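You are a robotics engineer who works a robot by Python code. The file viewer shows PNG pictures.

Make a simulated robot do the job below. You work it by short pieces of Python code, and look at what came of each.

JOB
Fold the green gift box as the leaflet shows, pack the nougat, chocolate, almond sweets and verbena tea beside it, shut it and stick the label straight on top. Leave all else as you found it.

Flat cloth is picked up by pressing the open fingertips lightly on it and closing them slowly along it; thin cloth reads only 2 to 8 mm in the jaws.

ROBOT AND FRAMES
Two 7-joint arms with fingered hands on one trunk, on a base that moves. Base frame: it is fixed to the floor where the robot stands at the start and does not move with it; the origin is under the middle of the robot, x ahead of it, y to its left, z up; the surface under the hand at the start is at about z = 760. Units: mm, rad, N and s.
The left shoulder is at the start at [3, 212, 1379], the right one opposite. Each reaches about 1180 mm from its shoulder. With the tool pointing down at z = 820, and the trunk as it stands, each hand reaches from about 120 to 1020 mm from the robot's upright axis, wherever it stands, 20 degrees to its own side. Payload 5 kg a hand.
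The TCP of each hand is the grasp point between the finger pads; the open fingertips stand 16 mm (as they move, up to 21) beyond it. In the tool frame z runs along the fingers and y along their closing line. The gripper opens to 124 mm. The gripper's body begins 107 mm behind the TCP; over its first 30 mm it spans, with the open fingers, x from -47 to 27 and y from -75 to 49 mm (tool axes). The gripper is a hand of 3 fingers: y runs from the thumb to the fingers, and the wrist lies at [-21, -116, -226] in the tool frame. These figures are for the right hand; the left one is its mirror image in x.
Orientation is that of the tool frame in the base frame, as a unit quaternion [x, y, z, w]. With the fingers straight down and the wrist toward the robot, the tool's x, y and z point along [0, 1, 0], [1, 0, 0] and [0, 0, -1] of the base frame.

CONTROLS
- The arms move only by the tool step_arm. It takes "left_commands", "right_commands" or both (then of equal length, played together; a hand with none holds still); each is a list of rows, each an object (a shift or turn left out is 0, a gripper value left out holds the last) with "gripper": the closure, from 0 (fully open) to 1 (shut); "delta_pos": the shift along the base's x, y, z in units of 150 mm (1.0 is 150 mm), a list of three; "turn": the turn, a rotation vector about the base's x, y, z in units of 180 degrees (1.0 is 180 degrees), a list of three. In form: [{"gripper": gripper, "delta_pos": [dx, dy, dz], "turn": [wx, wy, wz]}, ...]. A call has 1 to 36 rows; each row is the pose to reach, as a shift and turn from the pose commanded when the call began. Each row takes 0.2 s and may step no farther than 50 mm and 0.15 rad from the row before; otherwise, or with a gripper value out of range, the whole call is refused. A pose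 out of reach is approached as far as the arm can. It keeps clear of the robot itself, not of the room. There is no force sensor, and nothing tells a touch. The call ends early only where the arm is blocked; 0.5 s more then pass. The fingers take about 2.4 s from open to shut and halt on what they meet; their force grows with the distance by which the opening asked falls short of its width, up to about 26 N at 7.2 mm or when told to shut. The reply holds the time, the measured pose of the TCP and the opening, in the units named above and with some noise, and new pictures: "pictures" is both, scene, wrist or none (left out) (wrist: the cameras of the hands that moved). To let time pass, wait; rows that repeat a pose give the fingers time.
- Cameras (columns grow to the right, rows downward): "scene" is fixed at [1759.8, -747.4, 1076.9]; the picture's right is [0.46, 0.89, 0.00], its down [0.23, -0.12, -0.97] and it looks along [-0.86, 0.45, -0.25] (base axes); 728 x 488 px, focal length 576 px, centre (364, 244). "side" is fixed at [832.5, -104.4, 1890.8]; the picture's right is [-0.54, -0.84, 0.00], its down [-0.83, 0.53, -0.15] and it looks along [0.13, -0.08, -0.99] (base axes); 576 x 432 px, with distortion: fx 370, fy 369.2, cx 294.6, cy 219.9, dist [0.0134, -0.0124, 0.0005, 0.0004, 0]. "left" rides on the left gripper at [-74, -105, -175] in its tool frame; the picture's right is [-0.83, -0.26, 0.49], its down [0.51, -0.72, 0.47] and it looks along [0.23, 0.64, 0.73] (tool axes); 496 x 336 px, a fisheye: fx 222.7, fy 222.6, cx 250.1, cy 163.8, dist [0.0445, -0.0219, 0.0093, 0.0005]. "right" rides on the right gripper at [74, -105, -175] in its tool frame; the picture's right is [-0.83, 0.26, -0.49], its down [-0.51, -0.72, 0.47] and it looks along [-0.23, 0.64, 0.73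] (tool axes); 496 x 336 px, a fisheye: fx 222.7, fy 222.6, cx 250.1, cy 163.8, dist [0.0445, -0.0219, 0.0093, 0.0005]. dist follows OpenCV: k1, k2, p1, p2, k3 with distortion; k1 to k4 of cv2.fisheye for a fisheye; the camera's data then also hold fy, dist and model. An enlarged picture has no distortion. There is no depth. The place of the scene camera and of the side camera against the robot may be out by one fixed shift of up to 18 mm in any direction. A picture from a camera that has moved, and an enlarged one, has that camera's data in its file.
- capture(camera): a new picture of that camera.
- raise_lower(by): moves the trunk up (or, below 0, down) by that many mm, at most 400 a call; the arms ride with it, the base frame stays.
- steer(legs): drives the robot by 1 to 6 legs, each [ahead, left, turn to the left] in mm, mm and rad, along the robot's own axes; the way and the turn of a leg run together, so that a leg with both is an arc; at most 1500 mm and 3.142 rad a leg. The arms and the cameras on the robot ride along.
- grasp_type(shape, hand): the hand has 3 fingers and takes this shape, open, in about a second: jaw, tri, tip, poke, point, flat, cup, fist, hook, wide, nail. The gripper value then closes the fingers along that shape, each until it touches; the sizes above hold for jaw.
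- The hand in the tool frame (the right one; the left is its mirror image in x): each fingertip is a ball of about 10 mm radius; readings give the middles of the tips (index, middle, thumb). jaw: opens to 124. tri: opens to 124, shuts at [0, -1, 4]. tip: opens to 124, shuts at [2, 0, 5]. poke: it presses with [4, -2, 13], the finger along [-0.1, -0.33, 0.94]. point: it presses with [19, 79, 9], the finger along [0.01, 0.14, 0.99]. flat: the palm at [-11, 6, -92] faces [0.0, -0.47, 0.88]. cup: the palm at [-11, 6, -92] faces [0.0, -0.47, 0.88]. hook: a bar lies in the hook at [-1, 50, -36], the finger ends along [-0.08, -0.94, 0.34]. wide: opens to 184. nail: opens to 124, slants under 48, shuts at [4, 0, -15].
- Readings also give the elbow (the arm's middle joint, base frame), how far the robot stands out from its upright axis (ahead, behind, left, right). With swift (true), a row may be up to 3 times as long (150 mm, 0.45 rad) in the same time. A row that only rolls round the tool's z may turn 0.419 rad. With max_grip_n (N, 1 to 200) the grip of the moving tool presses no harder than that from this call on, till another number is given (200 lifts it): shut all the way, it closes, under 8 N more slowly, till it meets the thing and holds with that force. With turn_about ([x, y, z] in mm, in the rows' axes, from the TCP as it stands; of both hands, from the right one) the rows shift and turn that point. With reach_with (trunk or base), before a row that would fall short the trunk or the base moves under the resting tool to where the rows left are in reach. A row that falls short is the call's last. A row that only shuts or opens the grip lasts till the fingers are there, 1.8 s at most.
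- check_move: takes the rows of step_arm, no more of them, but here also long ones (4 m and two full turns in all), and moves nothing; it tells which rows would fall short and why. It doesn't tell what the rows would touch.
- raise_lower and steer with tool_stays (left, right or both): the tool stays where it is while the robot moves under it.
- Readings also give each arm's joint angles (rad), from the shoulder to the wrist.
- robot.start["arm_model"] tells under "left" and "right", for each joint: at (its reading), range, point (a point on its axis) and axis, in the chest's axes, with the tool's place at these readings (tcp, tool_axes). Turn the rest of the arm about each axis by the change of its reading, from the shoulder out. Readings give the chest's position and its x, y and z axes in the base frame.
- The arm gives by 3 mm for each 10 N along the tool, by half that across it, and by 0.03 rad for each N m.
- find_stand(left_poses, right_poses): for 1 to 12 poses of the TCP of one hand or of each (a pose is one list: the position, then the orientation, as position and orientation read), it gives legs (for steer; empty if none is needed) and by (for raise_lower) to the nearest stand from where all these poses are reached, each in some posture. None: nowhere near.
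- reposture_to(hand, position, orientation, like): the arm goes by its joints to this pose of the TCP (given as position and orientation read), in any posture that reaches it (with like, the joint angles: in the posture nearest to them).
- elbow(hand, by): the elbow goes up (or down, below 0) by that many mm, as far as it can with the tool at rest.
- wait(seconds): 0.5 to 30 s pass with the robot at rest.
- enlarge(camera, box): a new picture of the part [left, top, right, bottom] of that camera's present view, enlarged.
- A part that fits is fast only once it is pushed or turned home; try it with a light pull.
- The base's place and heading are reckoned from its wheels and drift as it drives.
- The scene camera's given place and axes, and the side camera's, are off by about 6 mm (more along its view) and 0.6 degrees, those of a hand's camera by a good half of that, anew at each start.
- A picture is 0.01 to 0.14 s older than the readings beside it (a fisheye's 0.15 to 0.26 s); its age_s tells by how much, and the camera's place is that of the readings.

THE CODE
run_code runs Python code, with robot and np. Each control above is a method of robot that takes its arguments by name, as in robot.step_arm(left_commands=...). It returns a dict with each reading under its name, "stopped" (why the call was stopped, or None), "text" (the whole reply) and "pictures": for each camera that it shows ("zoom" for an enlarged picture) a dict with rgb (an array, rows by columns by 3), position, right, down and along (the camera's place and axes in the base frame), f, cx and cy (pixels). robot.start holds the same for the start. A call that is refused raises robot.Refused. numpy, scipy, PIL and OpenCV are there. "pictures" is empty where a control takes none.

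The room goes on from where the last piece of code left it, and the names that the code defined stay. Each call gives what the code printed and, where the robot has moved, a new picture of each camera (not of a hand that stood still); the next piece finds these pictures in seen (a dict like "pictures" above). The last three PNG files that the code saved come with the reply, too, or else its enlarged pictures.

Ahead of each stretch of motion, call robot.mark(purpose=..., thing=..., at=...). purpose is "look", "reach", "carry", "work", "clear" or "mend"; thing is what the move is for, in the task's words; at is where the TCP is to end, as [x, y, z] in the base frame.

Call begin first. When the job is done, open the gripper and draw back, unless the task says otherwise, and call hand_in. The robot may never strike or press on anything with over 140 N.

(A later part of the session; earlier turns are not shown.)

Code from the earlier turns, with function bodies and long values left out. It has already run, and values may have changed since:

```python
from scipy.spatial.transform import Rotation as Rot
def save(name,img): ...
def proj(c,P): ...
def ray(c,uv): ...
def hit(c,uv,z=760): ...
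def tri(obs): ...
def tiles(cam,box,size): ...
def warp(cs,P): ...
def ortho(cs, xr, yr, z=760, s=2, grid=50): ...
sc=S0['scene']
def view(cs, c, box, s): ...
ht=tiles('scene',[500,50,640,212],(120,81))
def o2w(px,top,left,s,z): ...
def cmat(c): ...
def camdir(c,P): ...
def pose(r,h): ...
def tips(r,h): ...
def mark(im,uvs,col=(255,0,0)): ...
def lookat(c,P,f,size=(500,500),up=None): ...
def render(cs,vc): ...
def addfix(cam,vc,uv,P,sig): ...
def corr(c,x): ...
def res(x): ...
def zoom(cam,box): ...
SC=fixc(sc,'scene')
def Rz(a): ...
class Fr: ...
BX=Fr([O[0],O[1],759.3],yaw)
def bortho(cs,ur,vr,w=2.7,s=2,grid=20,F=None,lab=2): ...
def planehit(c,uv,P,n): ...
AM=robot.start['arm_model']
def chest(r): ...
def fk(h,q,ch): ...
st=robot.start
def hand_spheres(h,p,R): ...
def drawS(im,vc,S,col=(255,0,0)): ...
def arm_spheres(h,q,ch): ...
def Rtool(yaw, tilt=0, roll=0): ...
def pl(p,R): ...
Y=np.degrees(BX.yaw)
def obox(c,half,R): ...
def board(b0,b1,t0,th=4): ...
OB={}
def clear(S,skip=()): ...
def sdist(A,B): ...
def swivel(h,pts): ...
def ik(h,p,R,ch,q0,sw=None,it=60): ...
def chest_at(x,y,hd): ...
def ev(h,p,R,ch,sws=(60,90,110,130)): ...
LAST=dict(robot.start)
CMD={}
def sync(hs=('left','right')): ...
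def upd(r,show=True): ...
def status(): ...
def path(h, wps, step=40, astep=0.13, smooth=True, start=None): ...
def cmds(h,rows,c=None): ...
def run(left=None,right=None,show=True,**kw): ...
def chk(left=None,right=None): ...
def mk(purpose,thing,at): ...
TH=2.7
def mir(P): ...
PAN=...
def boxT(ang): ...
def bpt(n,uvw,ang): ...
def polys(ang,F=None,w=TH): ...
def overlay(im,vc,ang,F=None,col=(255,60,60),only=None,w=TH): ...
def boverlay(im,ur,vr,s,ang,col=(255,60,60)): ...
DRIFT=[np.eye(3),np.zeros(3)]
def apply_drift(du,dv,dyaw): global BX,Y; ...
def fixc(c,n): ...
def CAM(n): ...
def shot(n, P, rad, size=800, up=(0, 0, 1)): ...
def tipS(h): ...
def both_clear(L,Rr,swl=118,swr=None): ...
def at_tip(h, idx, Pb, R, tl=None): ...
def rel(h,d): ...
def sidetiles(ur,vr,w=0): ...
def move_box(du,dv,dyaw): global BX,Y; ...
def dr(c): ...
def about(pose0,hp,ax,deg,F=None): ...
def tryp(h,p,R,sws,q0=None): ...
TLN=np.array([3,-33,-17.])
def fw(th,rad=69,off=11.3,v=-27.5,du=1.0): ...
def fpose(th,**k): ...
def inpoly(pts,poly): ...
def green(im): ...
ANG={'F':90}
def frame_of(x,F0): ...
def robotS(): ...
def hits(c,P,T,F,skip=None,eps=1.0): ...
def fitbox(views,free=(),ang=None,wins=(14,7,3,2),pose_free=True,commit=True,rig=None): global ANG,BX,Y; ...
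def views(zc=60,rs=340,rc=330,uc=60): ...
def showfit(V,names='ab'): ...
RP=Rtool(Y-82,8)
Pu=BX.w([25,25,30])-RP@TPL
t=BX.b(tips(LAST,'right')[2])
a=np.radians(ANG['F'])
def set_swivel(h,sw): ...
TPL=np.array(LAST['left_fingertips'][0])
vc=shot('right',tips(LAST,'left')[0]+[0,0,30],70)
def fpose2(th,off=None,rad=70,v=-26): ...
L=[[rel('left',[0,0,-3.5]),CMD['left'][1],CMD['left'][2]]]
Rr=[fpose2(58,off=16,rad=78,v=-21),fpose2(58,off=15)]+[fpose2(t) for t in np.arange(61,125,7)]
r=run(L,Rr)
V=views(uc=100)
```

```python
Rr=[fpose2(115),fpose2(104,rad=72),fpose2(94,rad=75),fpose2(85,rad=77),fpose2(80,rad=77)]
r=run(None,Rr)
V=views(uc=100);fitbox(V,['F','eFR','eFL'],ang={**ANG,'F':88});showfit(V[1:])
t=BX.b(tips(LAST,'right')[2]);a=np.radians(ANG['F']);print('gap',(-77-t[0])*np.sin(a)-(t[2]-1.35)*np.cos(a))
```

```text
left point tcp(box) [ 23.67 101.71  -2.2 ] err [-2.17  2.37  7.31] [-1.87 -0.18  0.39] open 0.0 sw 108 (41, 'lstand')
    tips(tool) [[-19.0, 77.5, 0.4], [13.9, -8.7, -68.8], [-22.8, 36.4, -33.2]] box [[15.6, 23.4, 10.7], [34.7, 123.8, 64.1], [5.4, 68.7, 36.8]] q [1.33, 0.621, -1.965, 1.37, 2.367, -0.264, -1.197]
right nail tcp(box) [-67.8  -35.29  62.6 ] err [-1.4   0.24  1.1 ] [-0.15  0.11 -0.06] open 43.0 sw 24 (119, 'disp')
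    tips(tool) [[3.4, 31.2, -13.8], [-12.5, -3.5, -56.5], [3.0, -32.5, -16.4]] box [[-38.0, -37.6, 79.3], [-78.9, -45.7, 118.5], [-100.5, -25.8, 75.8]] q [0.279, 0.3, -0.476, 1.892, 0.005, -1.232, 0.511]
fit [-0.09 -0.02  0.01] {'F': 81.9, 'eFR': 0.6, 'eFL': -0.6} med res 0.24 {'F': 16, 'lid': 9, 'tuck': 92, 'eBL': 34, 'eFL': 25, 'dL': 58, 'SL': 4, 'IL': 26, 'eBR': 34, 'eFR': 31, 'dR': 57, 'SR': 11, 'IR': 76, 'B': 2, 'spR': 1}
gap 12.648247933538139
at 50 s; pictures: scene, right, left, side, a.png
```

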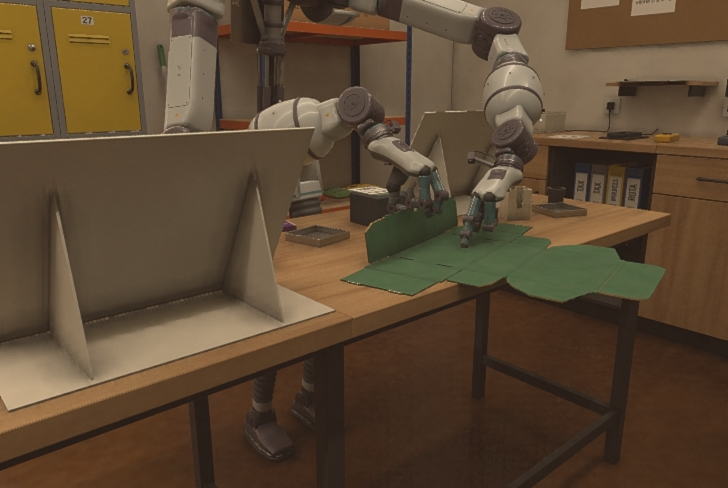

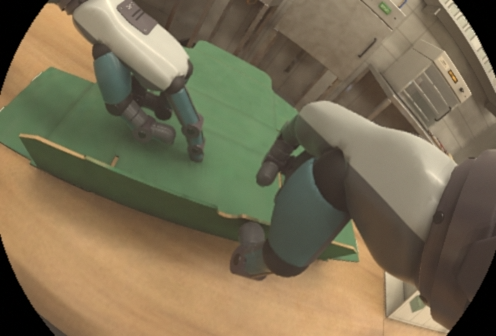

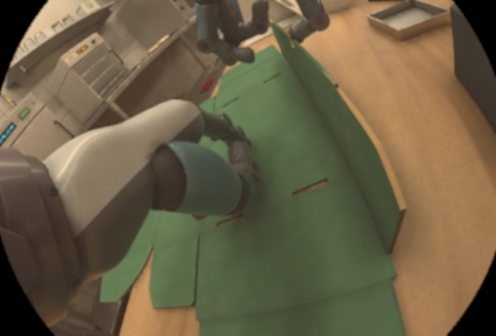

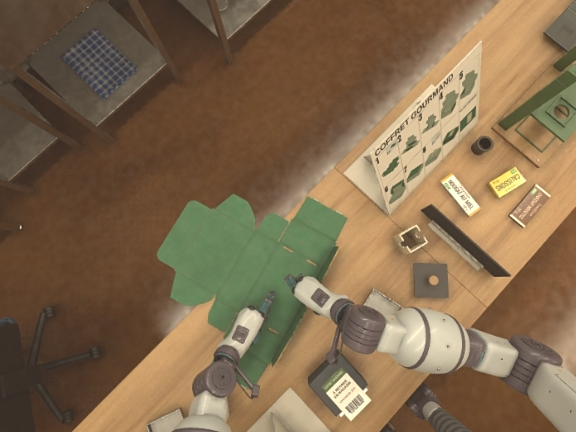

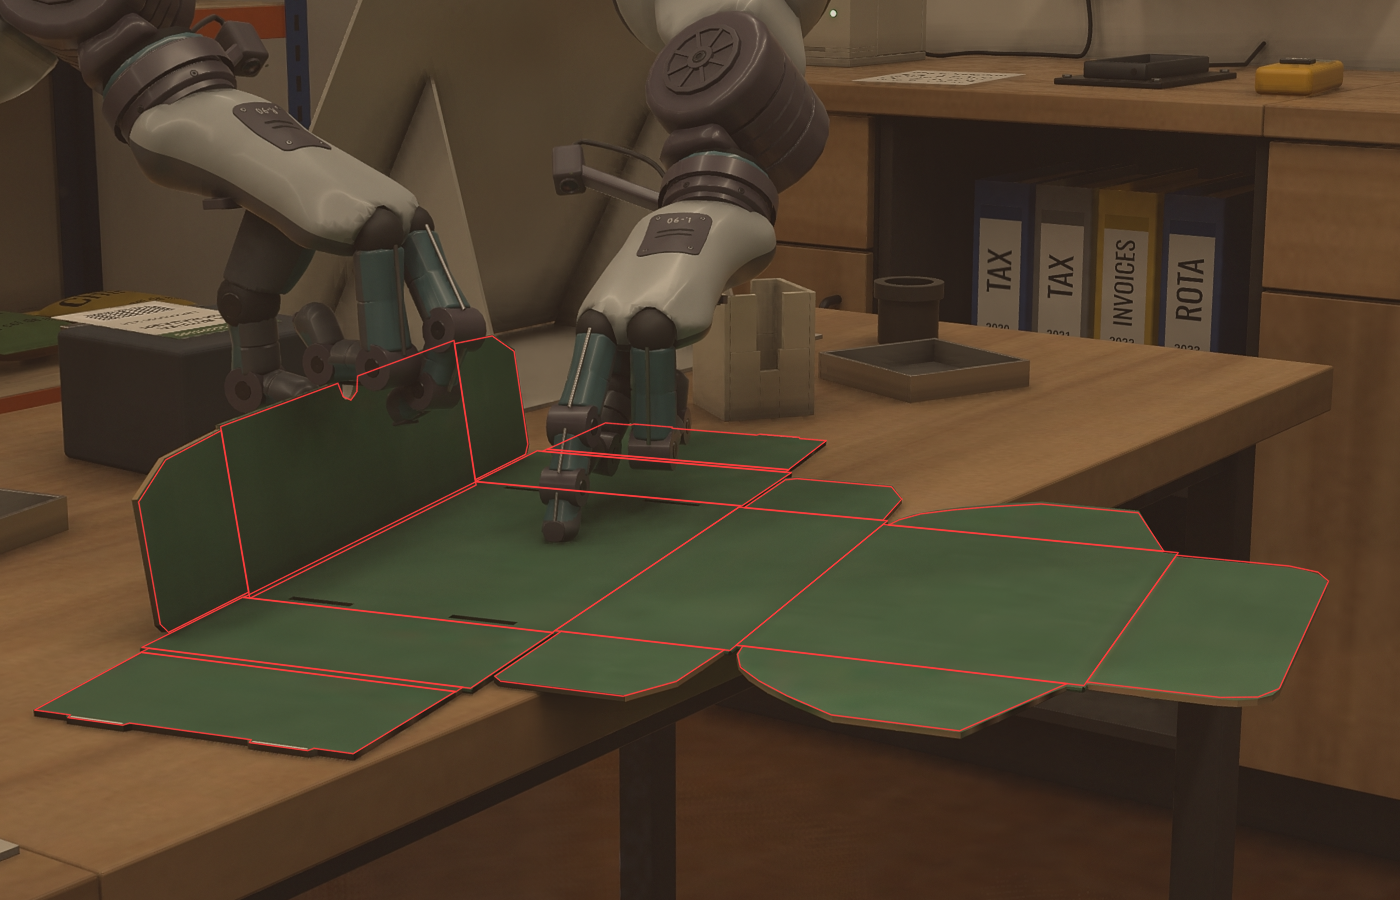

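```python
Rr=[fpose2(75,rad=75)]
r=run(None,Rr)
V=views(uc=100);fitbox(V,['F','eFR','eFL'],ang={**ANG,'F':80})
t=BX.b(tips(LAST,'right')[2]);a=np.radians(ANG['F']);print('gap',(-77-t[0])*np.sin(a)-(t[2]-1.35)*np.cos(a))
vc=shot('scene',tips(LAST,'right')[2]+[20,0,0],70);save('a.png',overlay(vc['rgb'],vc,ANG))
```

```text
left point tcp(box) [ 23.73 101.87  -2.9 ] err [-2.21  2.5   6.61] [-1.86 -0.19  0.35] open 119.0 sw 108 (41, 'lstand')
    tips(tool) [[-18.1, 77.4, 0.1], [13.9, -8.7, -68.8], [-22.8, 36.4, -33.2]] box [[16.4, 23.8, 10.3], [34.7, 124.0, 63.4], [5.4, 68.8, 36.1]] q [1.33, 0.621, -1.965, 1.37, 2.365, -0.264, -1.197]
right nail tcp(box) [-72.78 -33.92  57.3 ] err [-0.81  1.66 -0.5 ] [ 0.03 -0.1  -0.04] open 43.0 sw 24 (111, 'disp')
    tips(tool) [[3.4, 31.2, -13.8], [-12.5, -3.5, -56.5], [1.8, -33.5, -16.3]] box [[-43.3, -36.2, 74.7], [-85.2, -44.3, 113.0], [-107.0, -25.4, 69.5]] q [0.257, 0.305, -0.476, 1.899, -0.016, -1.199, 0.52]
fit [-0. -0.  0.] {'F': 80.4, 'eFR': 0.6, 'eFL': -0.6} med res 0.24 {'F': 16, 'lid': 9, 'tuck': 92, 'eBL': 34, 'eFL': 27, 'dL': 58, 'SL': 4, 'IL': 26, 'eBR': 34, 'eFR': 31, 'dR': 57, 'SR': 11, 'IR': 76, 'B': 2, 'spR': 1}
gap 18.151414196213658
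at 50 s; pictures: scene, right, left, side, a.png
```

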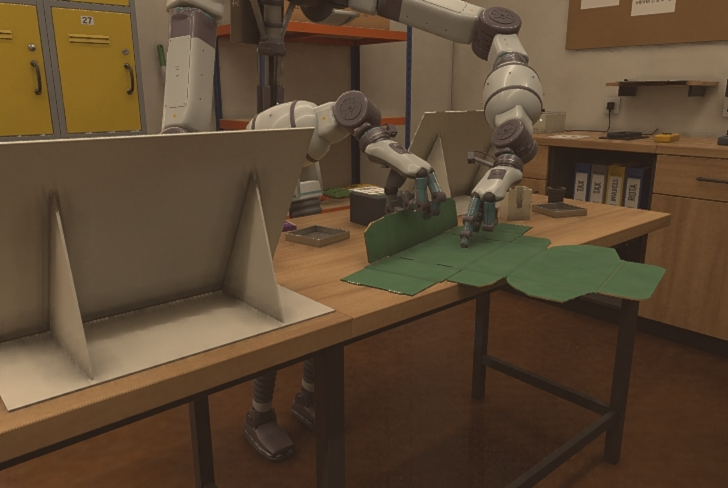

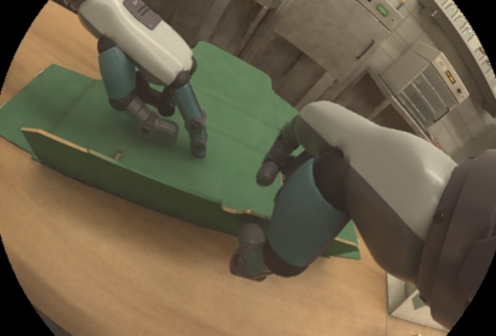

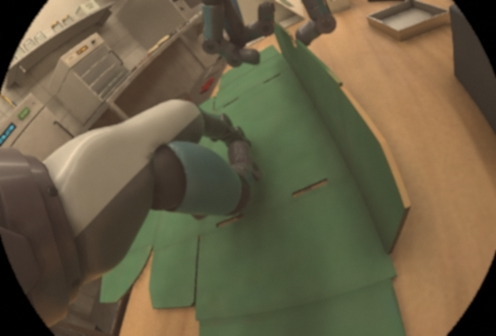

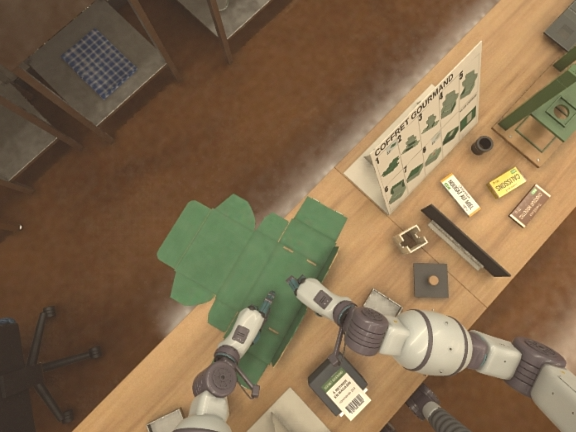

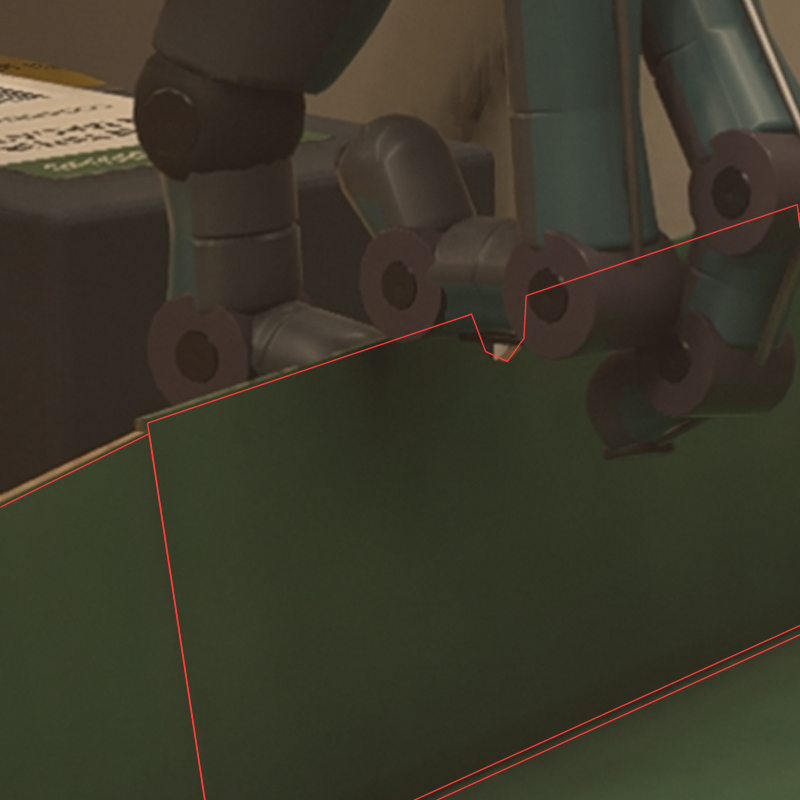

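```python
def fpose2(th,off=None,rad=70,v=-26):
    R=Rtool(Y-11,10-14*np.clip((th-60)/64,0,None)-4*np.clip((th-124)/14,0,1))
    if off is None: off=11.5+2.3*np.clip((th-85)/25,0,1)
    return [at_tip('right',2,fw(th,rad=rad,off=off,v=v,du=2),R,TLN),R,CMD['right'][2]]
Rr=[fpose2(79,rad=72)]+[fpose2(t) for t in (87,97,107,117,125,132,137.5)]
r=run(None,Rr,show=False)
V=views(uc=100);fitbox(V,['F','eFR','eFL'],ang={**ANG,'F':138})
Rr=[fpose2(128),fpose2(117),fpose2(106,rad=72),fpose2(96,rad=75),fpose2(88,rad=79),fpose2(84,rad=90),fpose2(84,rad=104)]
mk('clear','green gift box: front wall',Rr[-1][0])
r=run(None,Rr)
V=views(uc=100);fitbox(V,['F','eFR','eFL'],ang={**ANG,'F':90});showfit(V[1:])
```

```text
fit [ 0.03 -0.03  0.01] {'F': 112.5, 'eFR': -0.5, 'eFL': -0.2} med res 0.23 {'base': 1, 'F': 2, 'lid': 9, 'tuck': 92, 'eBL': 34, 'eFL': 9, 'dL': 58, 'SL': 12, 'IL': 26, 'eBR': 34, 'eFR': 7, 'dR': 57, 'SR': 20, 'IR': 76, 'B': 2, 'spR': 1}
left point tcp(box) [ 23.82 102.07  -3.  ] err [-2.12  2.68  6.51] [-1.89 -0.3   0.39] open 119.0 sw 108 (43, 'lstand')
    tips(tool) [[-18.9, 77.2, -0.2], [13.9, -8.7, -68.8], [-22.8, 36.4, -33.2]] box [[15.7, 24.2, 10.5], [34.7, 124.2, 63.3], [5.4, 69.0, 36.0]] q [1.332, 0.621, -1.965, 1.372, 2.365, -0.264, -1.197]
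right nail tcp(box) [-65.96 -33.79  88.  ] err [-1.75  1.7  -1.37] [ 0.1  -0.04 -0.07] open 43.3 sw 24 (134, 'disp')
    tips(tool) [[3.4, 31.2, -13.8], [-12.5, -3.5, -56.5], [3.1, -33.4, -16.7]] box [[-35.9, -36.2, 104.4], [-76.4, -44.6, 144.0], [-99.4, -24.1, 101.9]] q [0.311, 0.302, -0.471, 1.927, 0.035, -1.304, 0.501]
fit [-0.06 -0.03  0.01] {'F': 90.7, 'eFR': -0.6, 'eFL': -0.3} med res 0.27 {'base': 8, 'F': 24, 'lid': 9, 'tuck': 92, 'eBL': 34, 'eFL': 30, 'dL': 58, 'SL': 5, 'IL': 26, 'eBR': 34, 'eFR': 33, 'dR': 57, 'SR': 16, 'IR': 76, 'B': 2, 'spR': 1}
at 54 s; pictures: scene, right, side, a.png
```

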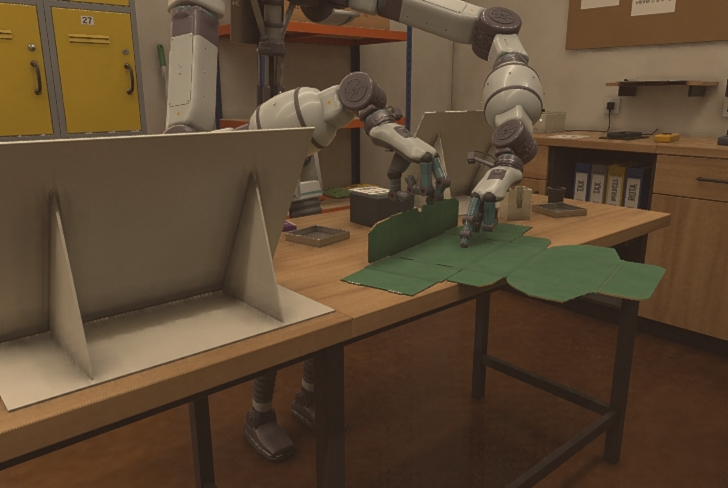

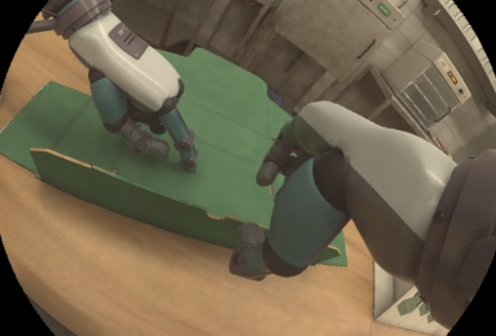

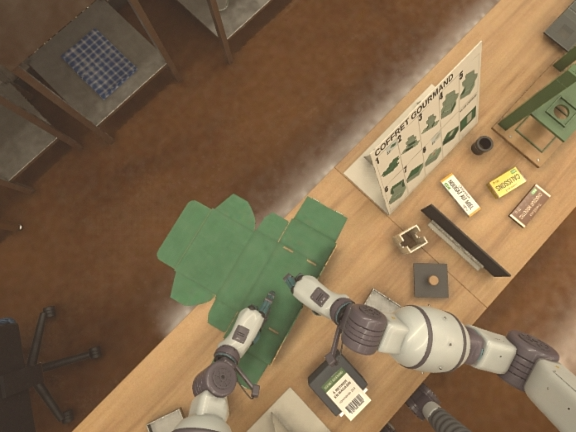

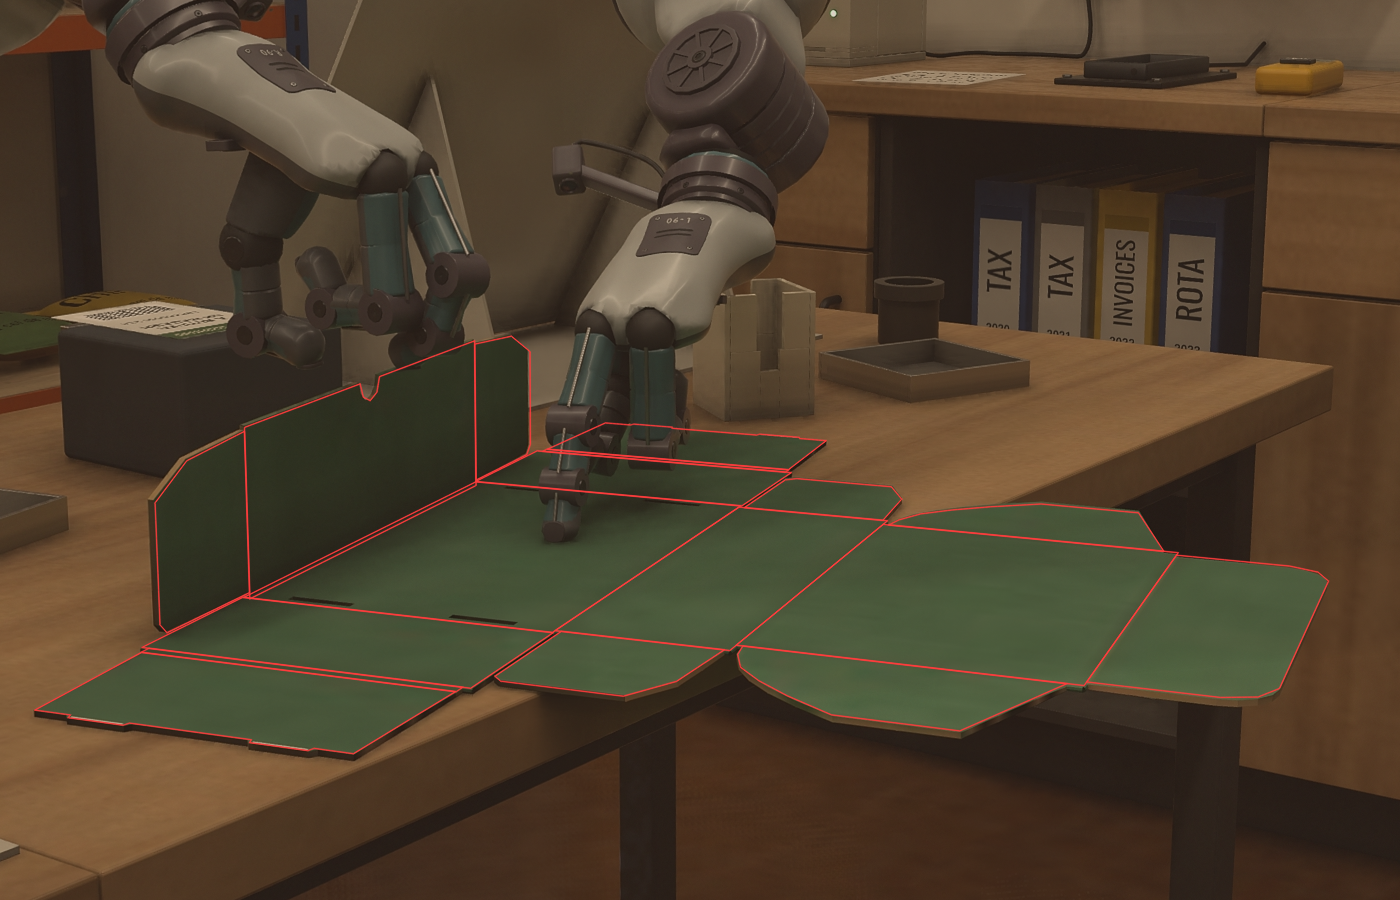

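```python
p0,R0=pose(st,'left')
def tool_hit(c,uv,p,R,x):
    d=R.T@ray(c,uv);o=R.T@(c['position']-p);return o+d*(x-o[0])/d[0]
for nm,px,x in[('iMCP',(592,615),-2),('iPIP',(603,788),-17),('iDIP',(627,880),-19),('iTip',(657,935),-9),('mMCP',(665,608),23),('mPIP',(722,768),7),('mDIP',(716,880),6),('tIP',(344,812),-12),('tMCP',(405,705),3),('tCMC',(425,525),5),('tTip',(352,878),0)]:
    print(nm,tool_hit(SC,np.array(px)/7+[500,50],p0,R0,x))
pl_,Rl_=pose(LAST,'left')
v1=shot('right',pl_+Rl_@[0,0,-70],150,size=1000);v2=shot('scene',pl_+Rl_@[0,0,-70],150,size=1000)
save('a.png',drawS(v1['rgb'].copy(),v1,np.vstack([tipS('left'),hand_spheres('left',pl_,Rl_)])));save('b.png',drawS(v2['rgb'].copy(),v2,np.vstack([tipS('left'),hand_spheres('left',pl_,Rl_)])))
for n,P in[('lstand corner',[555,72,1025]),('leaflet corner',[999,-412,1024]),('rcup',OB['rcup'][0]),('lcup',OB['lcup'][0]),('disp',OB['disp'][0]),('tray',OB['tray'][0])]: print(n,BX.b(P))
for h in('left','right'): print(h,'shoulder',BX.b(fk(h,LAST[h+'_joint angles'],chest(LAST))[2][1]))
c,hf,R=OB['table'];print([BX.b(c+R@[hf[0],y,0]) for y in(0,400,800)],Y)
```

```text
iMCP [ -2.    25.41 -96.27]
iPIP [-17.    49.77 -42.54]
iDIP [-19.    64.74 -14.3 ]
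iTip [-9.   70.31  3.73]
mMCP [ 23.    33.29 -98.13]
mPIP [  7.    75.86 -50.29]
mDIP [  6.    78.81 -14.32]
tIP [-12.   -67.43 -21.83]
tMCP [  3.   -57.48 -59.54]
tCMC [   5.    -56.97 -121.53]
tTip [  0.   -72.9    3.08]
lstand corner [-199.6   239.85  265.7 ]
leaflet corner [ -34.83 -395.95  264.7 ]
rcup [-261.39 -312.64   39.  ]
lcup [ -1.9  374.79  39.  ]
disp [-257.26  142.2    39.  ]
tray [-282.95  -81.78   11.  ]
left shoulder [-587.98  409.79  621.03]
right shoulder [-692.64   -0.47  621.03]
[array([  71.71, -287.59,  -20.  ]), array([173.57,  99.23, -20.  ]), array([275.43, 486.04, -20.  ])] 28.002958486529646
at 54 s; pictures: a.png, b.png
```

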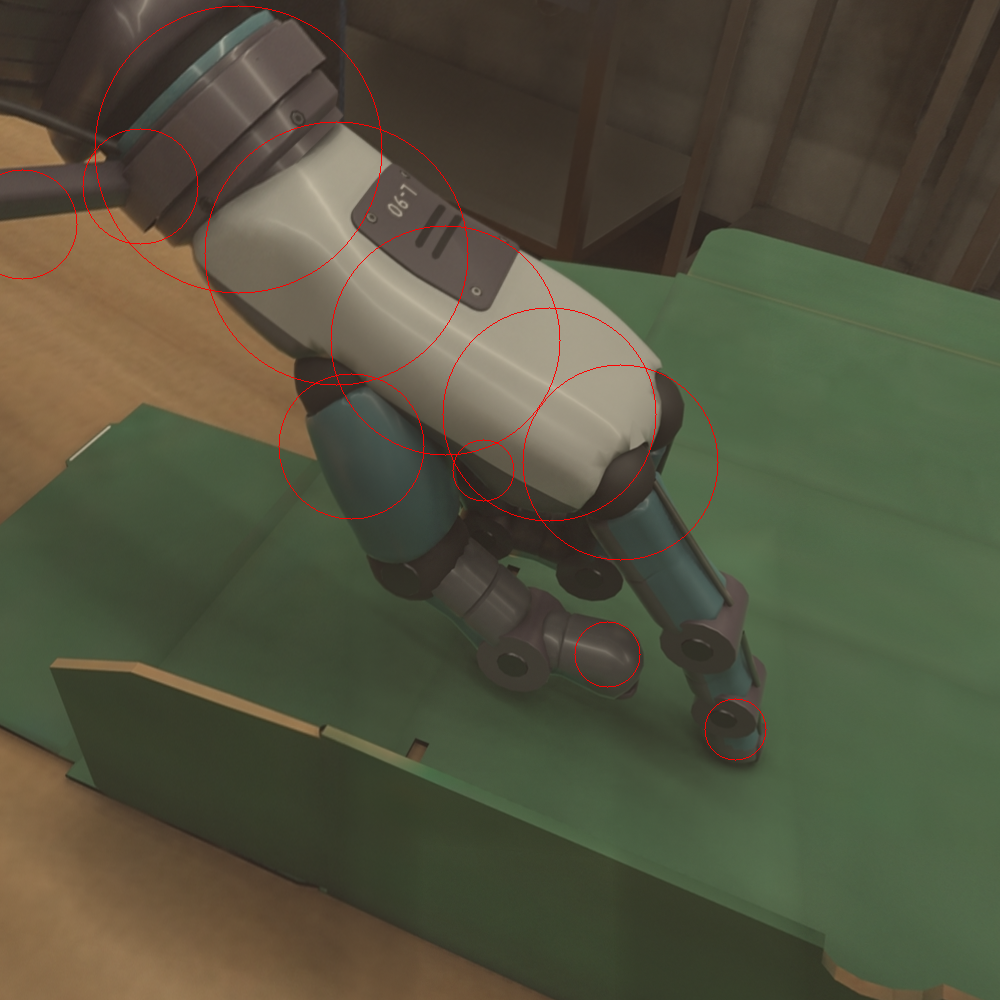

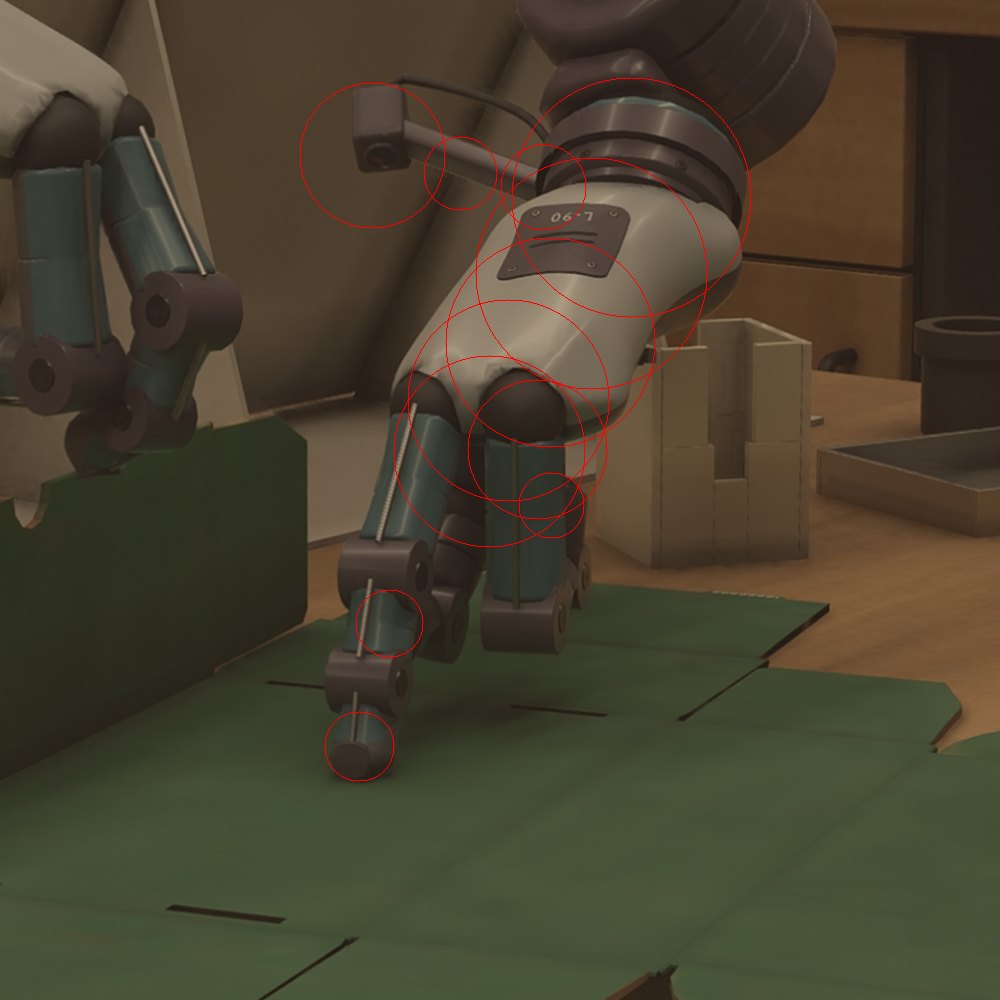

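```python
AMn={h:dict(pt=np.array(AM[h]['point']),ax=np.array(AM[h]['axis'])/np.linalg.norm(AM[h]['axis'],axis=1)[:,None],at=np.array(AM[h]['at']),tcp=np.array(AM[h]['tcp']),T=Rot.from_matrix(np.array(AM[h]['tool_axes']).T).as_matrix(),rg=np.array(AM[h]['range'])) for h in AM}
for m in AMn.values():
    m['K']=np.array([[[0,-a[2],a[1]],[a[2],0,-a[0]],[-a[1],a[0],0]] for a in m['ax']]);m['K2']=m['K']@m['K']
def fk(h,q,ch):
    m=AMn[h];d=np.asarray(q)-m['at'];Rs=np.eye(3)+np.sin(d)[:,None,None]*m['K']+(1-np.cos(d))[:,None,None]*m['K2']
    t,R=ch[0],ch[1];pts=np.empty((7,3));axs=np.empty((7,3))
    for i in range(7):
        p=R@m['pt'][i]+t;pts[i]=p;axs[i]=R@m['ax'][i];R=R@Rs[i];t=p-R@m['pt'][i]
    return R@m['tcp']+t,R@m['T'],pts,axs
def follow(h,q,poses,ch,Wt=None,sub=4):
    q=np.array(q,float);out=[];W=np.ones(7) if Wt is None else np.array(Wt);rg=AMn[h]['rg']
    for p,R in poses:
        p0,R0,_,_=fk(h,q,ch);rv=Rot.from_matrix(R@R0.T).as_rotvec()
        for k in list(range(1,sub+1))+[sub]*2:
            pt=p0+(p-p0)*k/sub;Rt=Rot.from_rotvec(rv*k/sub).as_matrix()@R0
            pp,RR,pts,axs=fk(h,q,ch);e=np.r_[(pt-pp)/300,Rot.from_matrix(Rt@RR.T).as_rotvec()]
            J=np.vstack([np.cross(axs,pp-pts).T/300,axs.T])
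            q=np.clip(q+W*(J.T@np.linalg.solve((J*W)@J.T+1e-4*np.eye(6),e)),rg[:,0],rg[:,1])
        out.append(q.copy())
    return out
ch=chest(LAST)
tests=[('left',[0.848,0.801,-0.867,1.459,0.695,-0.97,0.572],[1.14,0.717,-0.93,1.705,1.223,-1.393,-0.07]),
('left',[2.053,0.71,-2.232,1.705,1.833,-0.665,-0.033],[1.803,0.642,-2.159,1.707,1.52,-0.487,0.136]),
('left',[1.803,0.642,-2.159,1.707,1.52,-0.487,0.136],[1.532,0.553,-2.129,1.567,1.134,-0.307,0.372]),
('left',[1.492,0.538,-2.135,1.524,1.108,-0.278,0.384],[1.361,0.152,-1.908,0.665,1.681,-0.49,-0.009]),
('left',[1.395,0.569,-1.972,1.48,1.634,-0.386,-0.414],[1.262,0.691,-1.77,1.456,1.881,-0.38,-0.806]),
('left',[1.464,0.627,-2.108,1.452,2.428,-0.22,-1.168],[1.356,0.616,-1.998,1.379,2.361,-0.257,-1.176]),
('right',[0.279,0.503,-0.141,2.096,0.367,-1.513,0.356],[0.03,0.332,-0.414,2.054,-0.012,-1.093,0.396]),
('right',[0.079,0.309,-0.426,1.967,0.024,-1.14,0.375],[-0.148,0.281,-0.349,1.997,-0.272,-0.534,0.476]),
('right',[-0.091,0.265,-0.358,1.939,-0.26,-0.531,0.469],[0.436,0.234,-0.483,1.691,0.115,-1.346,0.457])]
for h,qa,qb in tests:
    p,R,pts,_=fk(h,qb,ch);qp=follow(h,qa,[(p,R)],ch,sub=30)[-1]
    print(h,'from %.0f real %.0f pred %.0f'%(swivel(h,fk(h,qa,ch)[2]),swivel(h,pts),swivel(h,fk(h,qp,ch)[2])),qp-qb)
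```

```text
left from 68 real 63 pred 64 [ 0.01  0.01 -0.02  0.    0.01  0.01  0.  ]
left from 118 real 115 pred 122 [ 0.09 -0.06 -0.14  0.    0.08  0.1   0.  ]
left from 115 real 113 pred 114 [ 0. -0. -0.  0. -0.  0.  0.]
left from 114 real 105 pred 108 [ 0.02 -0.01 -0.05  0.    0.06  0.02 -0.01]
left from 106 real 99 pred 99 [-0.    0.    0.01 -0.   -0.01 -0.    0.  ]
left from 115 real 110 pred 111 [ 0.02 -0.01 -0.03  0.    0.07  0.01 -0.05]
right from 33 real 22 pred 22 [-0. -0.  0.  0. -0.  0. -0.]
right from 21 real 16 pred 16 [-0. -0.  0. -0.  0.  0. -0.]
right from 16 real 23 pred 17 [-0.03 -0.07  0.08  0.   -0.05 -0.01 -0.09]
at 54 s; pictures: none, as the robot has not moved
```

```python
def finger_chain(mcp,tip,L,k=0.7):
    mcp=np.array(mcp,float);tip=np.array(tip,float);d=tip[1:]-mcp[1:];D=np.linalg.norm(d)
    fs=np.radians(np.linspace(0,115,116));ex=L[0]+L[1]*np.cos(fs)+L[2]*np.cos(fs*(1+k));ey=-(L[1]*np.sin(fs)+L[2]*np.sin(fs*(1+k)))
    f=np.interp(-D,-np.hypot(ex,ey),fs);a0=np.arctan2(d[0],d[1])-np.arctan2(np.interp(f,fs,ey),np.interp(f,fs,ex))
    pip=mcp[1:]+L[0]*np.array([np.sin(a0),np.cos(a0)]);dip=pip+L[1]*np.array([np.sin(a0-f),np.cos(a0-f)])
    xs=lambda s:mcp[0]+(tip[0]-mcp[0])*s
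    pip=np.r_[xs(.6),pip];dip=np.r_[xs(.88),dip]
    return [(*tip,10.),(*((tip+dip)/2),9.5),(*dip,11.5),(*((dip+pip)/2),10),(*pip,13),(*(pip*.67+mcp*.33),12),(*(pip*.33+mcp*.67),12.5),(*mcp,14)]
def thumb_chain(tip,shape):
    tip=np.array(tip,float);cmc=np.array([-5,-57,-121.]);d=tip[1:]-cmc[1:];D=np.linalg.norm(d);L=(62,39,25)
    fs=np.radians(np.linspace(0,80,81));k=2.0 if shape=='nail' else 0.6
    ex=L[0]+L[1]*np.cos(fs)+L[2]*np.cos(fs*(1+k));ey=L[1]*np.sin(fs)+L[2]*np.sin(fs*(1+k))
    rr=np.hypot(ex,ey);n=int(np.argmin(rr))+1;f=np.interp(-D,-rr[:n],fs[:n]);a0=np.arctan2(d[0],d[1])-np.arctan2(np.interp(f,fs,ey),np.interp(f,fs,ex))
    m=cmc[1:]+L[0]*np.array([np.sin(a0),np.cos(a0)]);ip=m+L[1]*np.array([np.sin(a0+f),np.cos(a0+f)])
    xs=lambda s:cmc[0]+(tip[0]-cmc[0])*s
    m=np.r_[xs(.6),m];ip=np.r_[xs(.9),ip]
    return [(*tip,10.5),(*((tip+ip)/2),10),(*ip,12.5),(*((ip+m)/2),12),(*m,14),(*(m*.6+cmc*.4),19),(*(m*.25+cmc*.75),19)]
BODY=[(x,y,z,r) for x0,y,z,r in((0,15,-103,19),(-3,-10,-116,19),(-7,-35,-131,20),(-12,-58,-147,21)) for x in(x0,x0-22)]+[(-21,-72,-166,38),(76,-109,-181,19),(55,-97,-174,8),(35,-88,-170,8),(18,-80,-168,10)]
def hand_local(h,tp,shape='jaw'):
    sx=1 if h=='right' else -1;tp=np.array(tp,float)*[sx,1,1]
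    S=np.array(finger_chain((2,25,-96),tp[0],(59,32,19.5))+finger_chain((-23,33,-98),tp[1],(64,36,20))+thumb_chain(tp[2],shape)+BODY)
    return S*[sx,1,1,1]
def jawtips(h,op):
    sx=1 if h=='right' else -1;y=op/2+10
    return np.array([[8*sx,y-.5,4.5],[-16*sx,y,5],[0,-y,3]])
def place(S,p,R): return np.c_[p+S[:,:3]@R.T,S[:,3]]
def hand_now(h): return place(hand_local(h,LAST[h+'_fingertips'],LAST[h+'_shape']),*pose(LAST,h))
SEG={n:(np.array(v[3],float),np.roll(np.array(v[3],float),-1,0)) for n,v in PAN.items()}
def panel_d(Sb,T,names=None):
    out={}
    for n in names or PAN:
        R,t=T[n];l=(Sb[:,:3]-t)@R;a,b=SEG[n];e=b-a;w=l[:,None,:2]-a
        s_=np.clip((w*e).sum(2)/(e*e).sum(1),0,1);d=np.linalg.norm(w-s_[...,None]*e,axis=2).min(1)
        cr=((a[:,1]>l[:,None,1])!=(b[:,1]>l[:,None,1]))&(l[:,None,0]<e[:,0]*(l[:,None,1]-a[:,1])/np.where(e[:,1]==0,1e-9,e[:,1])+a[:,0])
        d=np.where(cr.sum(1)%2==1,0,d);out[n]=np.hypot(d,l[:,2]-TH/2)-TH/2-Sb[:,3]
    return out
def toB(S): return np.c_[BX.b(S[:,:3]),S[:,3]]
def obs_d(S):
    o=[]
    for n,(c,hf,R) in OB.items():
        d=np.abs((S[:,:3]-c)@R)-hf;o.append(np.linalg.norm(np.maximum(d,0),axis=1)+np.minimum(d.max(1),0)-S[:,3])
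    return np.array(o)
save('a.png',drawS(v1['rgb'].copy(),v1,hand_now('left')));save('b.png',drawS(drawS(v2['rgb'].copy(),v2,hand_now('left')),v2,hand_now('right')))
p,R=pose(st,'left');c=lookat(SC,p+R@[0,0,-70],6000,(900,1000),up=(0,0,1))
save('c.png',drawS(render([fixc(t,'scene') for t in ht],fixc(sc,'scene') and {**lookat(fixc(sc,'scene'),DRIFT[0]@(p+R@[0,0,-70])+DRIFT[1],6000,(900,1000),up=(0,0,1))}),c,place(hand_local('left',st['left_fingertips']),p,R)))
```

```text
at 54 s; pictures: a.png, b.png, c.png
```

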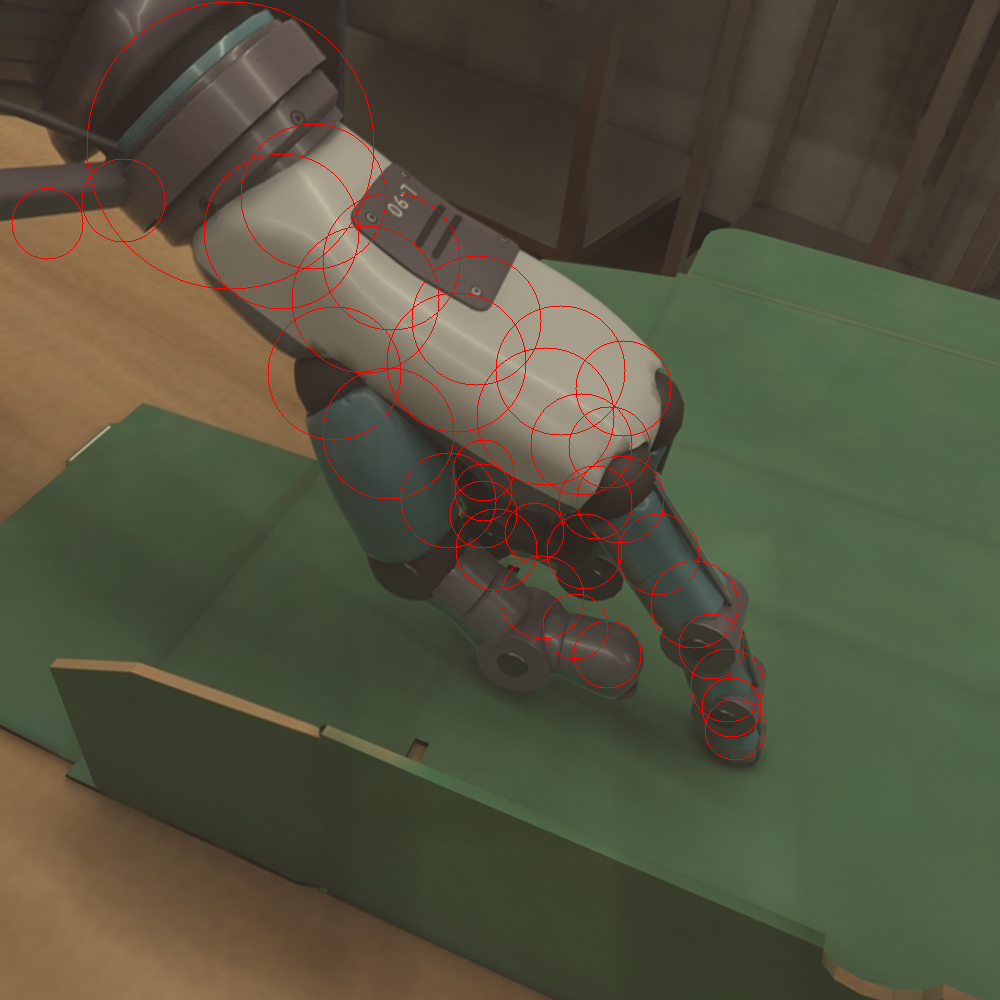

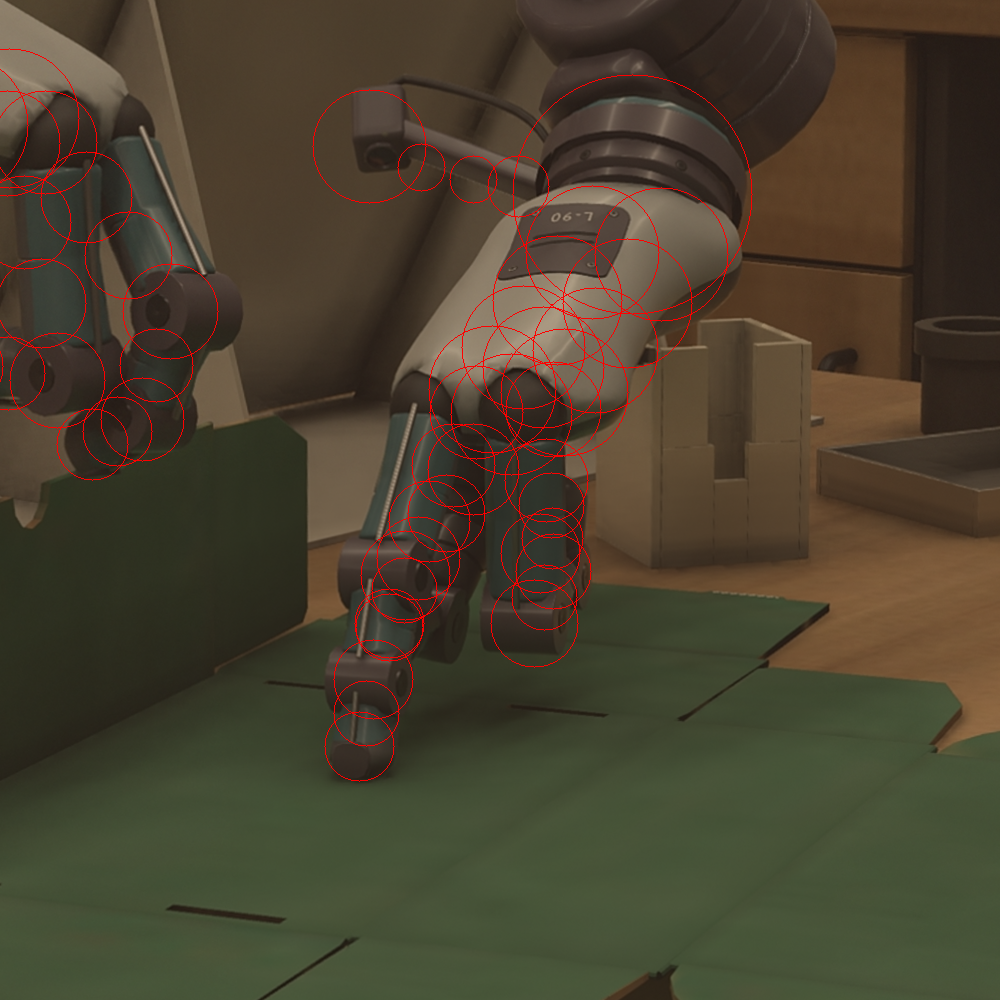

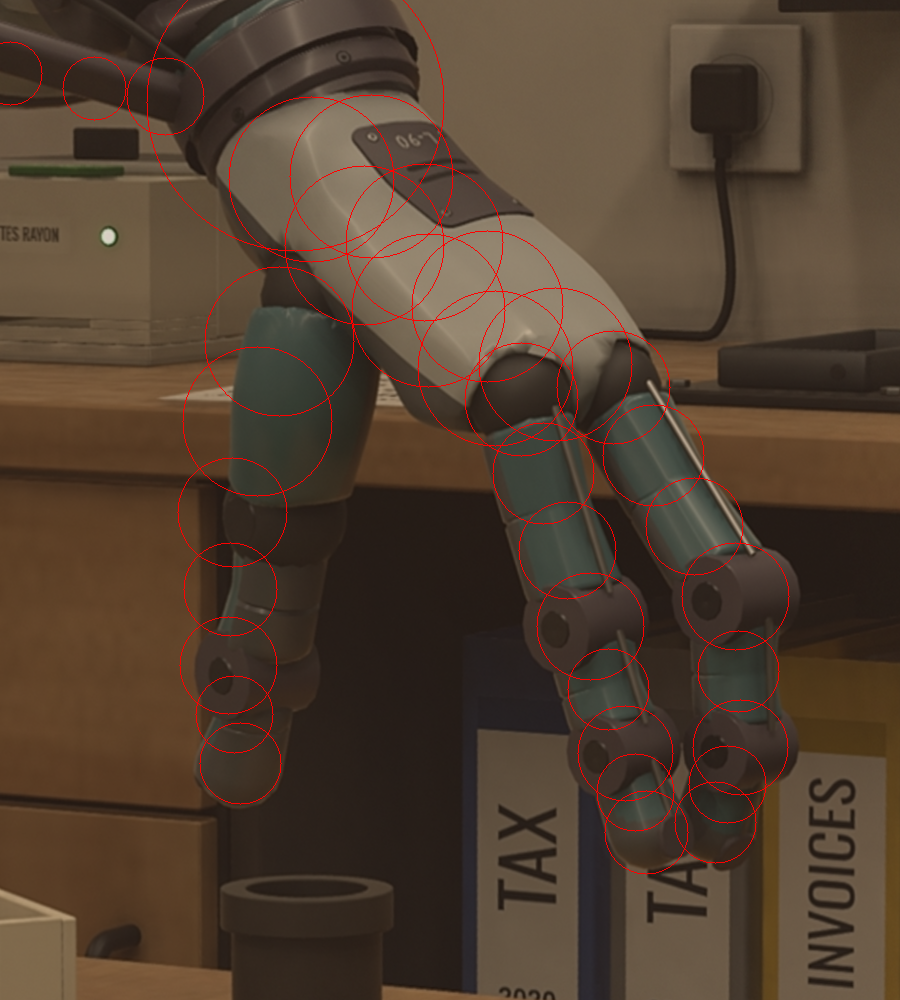

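```python
def tri_tool(obs):
    A=np.zeros((3,3));b=np.zeros(3)
    for c,uv,p,R in obs:
        d=R.T@ray(c,uv);o=R.T@(c['position']-p);M=np.eye(3)-np.outer(d,d);A+=M;b+=M@o
    return np.linalg.solve(A,b)
s3=lambda px:(SC,np.array(px)/7+[500,50],p0,R0)
print('iMCP',tri_tool([(v1,(617,478),pl_,Rl_),(v2,(425,402),pl_,Rl_),s3((592,615))]))
print('mMCP',tri_tool([(v1,(652,405),pl_,Rl_),(v2,(521,410),pl_,Rl_),s3((665,608))]))
print('tCMC',tri_tool([(v1,(330,380),pl_,Rl_),s3((430,525))]))
print('cam',tri_tool([(v2,(380,128),pl_,Rl_),s3((143,327))]))
for nm,px,x in[('iPIP',(603,788),-24),('iDIP',(627,880),-21),('mPIP',(722,768),3),('mDIP',(716,880),4),('tIP',(344,812),-13),('tMCP',(405,705),-2)]:
    print(nm,tool_hit(SC,np.array(px)/7+[500,50],p0,R0,x))
```

```text
iMCP [-15.13  36.8  -97.73]
mMCP [ 15.07  41.36 -98.34]
tCMC [ -16.57  -36.38 -122.36]
cam [ -74.89 -116.45 -188.02]
iPIP [-24.    55.9  -43.57]
iDIP [-21.    66.47 -14.65]
mPIP [  3.    79.19 -50.84]
mDIP [  4.    80.47 -14.66]
tIP [-13.   -66.45 -22.  ]
tMCP [ -2.   -52.69 -60.18]
at 54 s; pictures: none, as the robot has not moved
```

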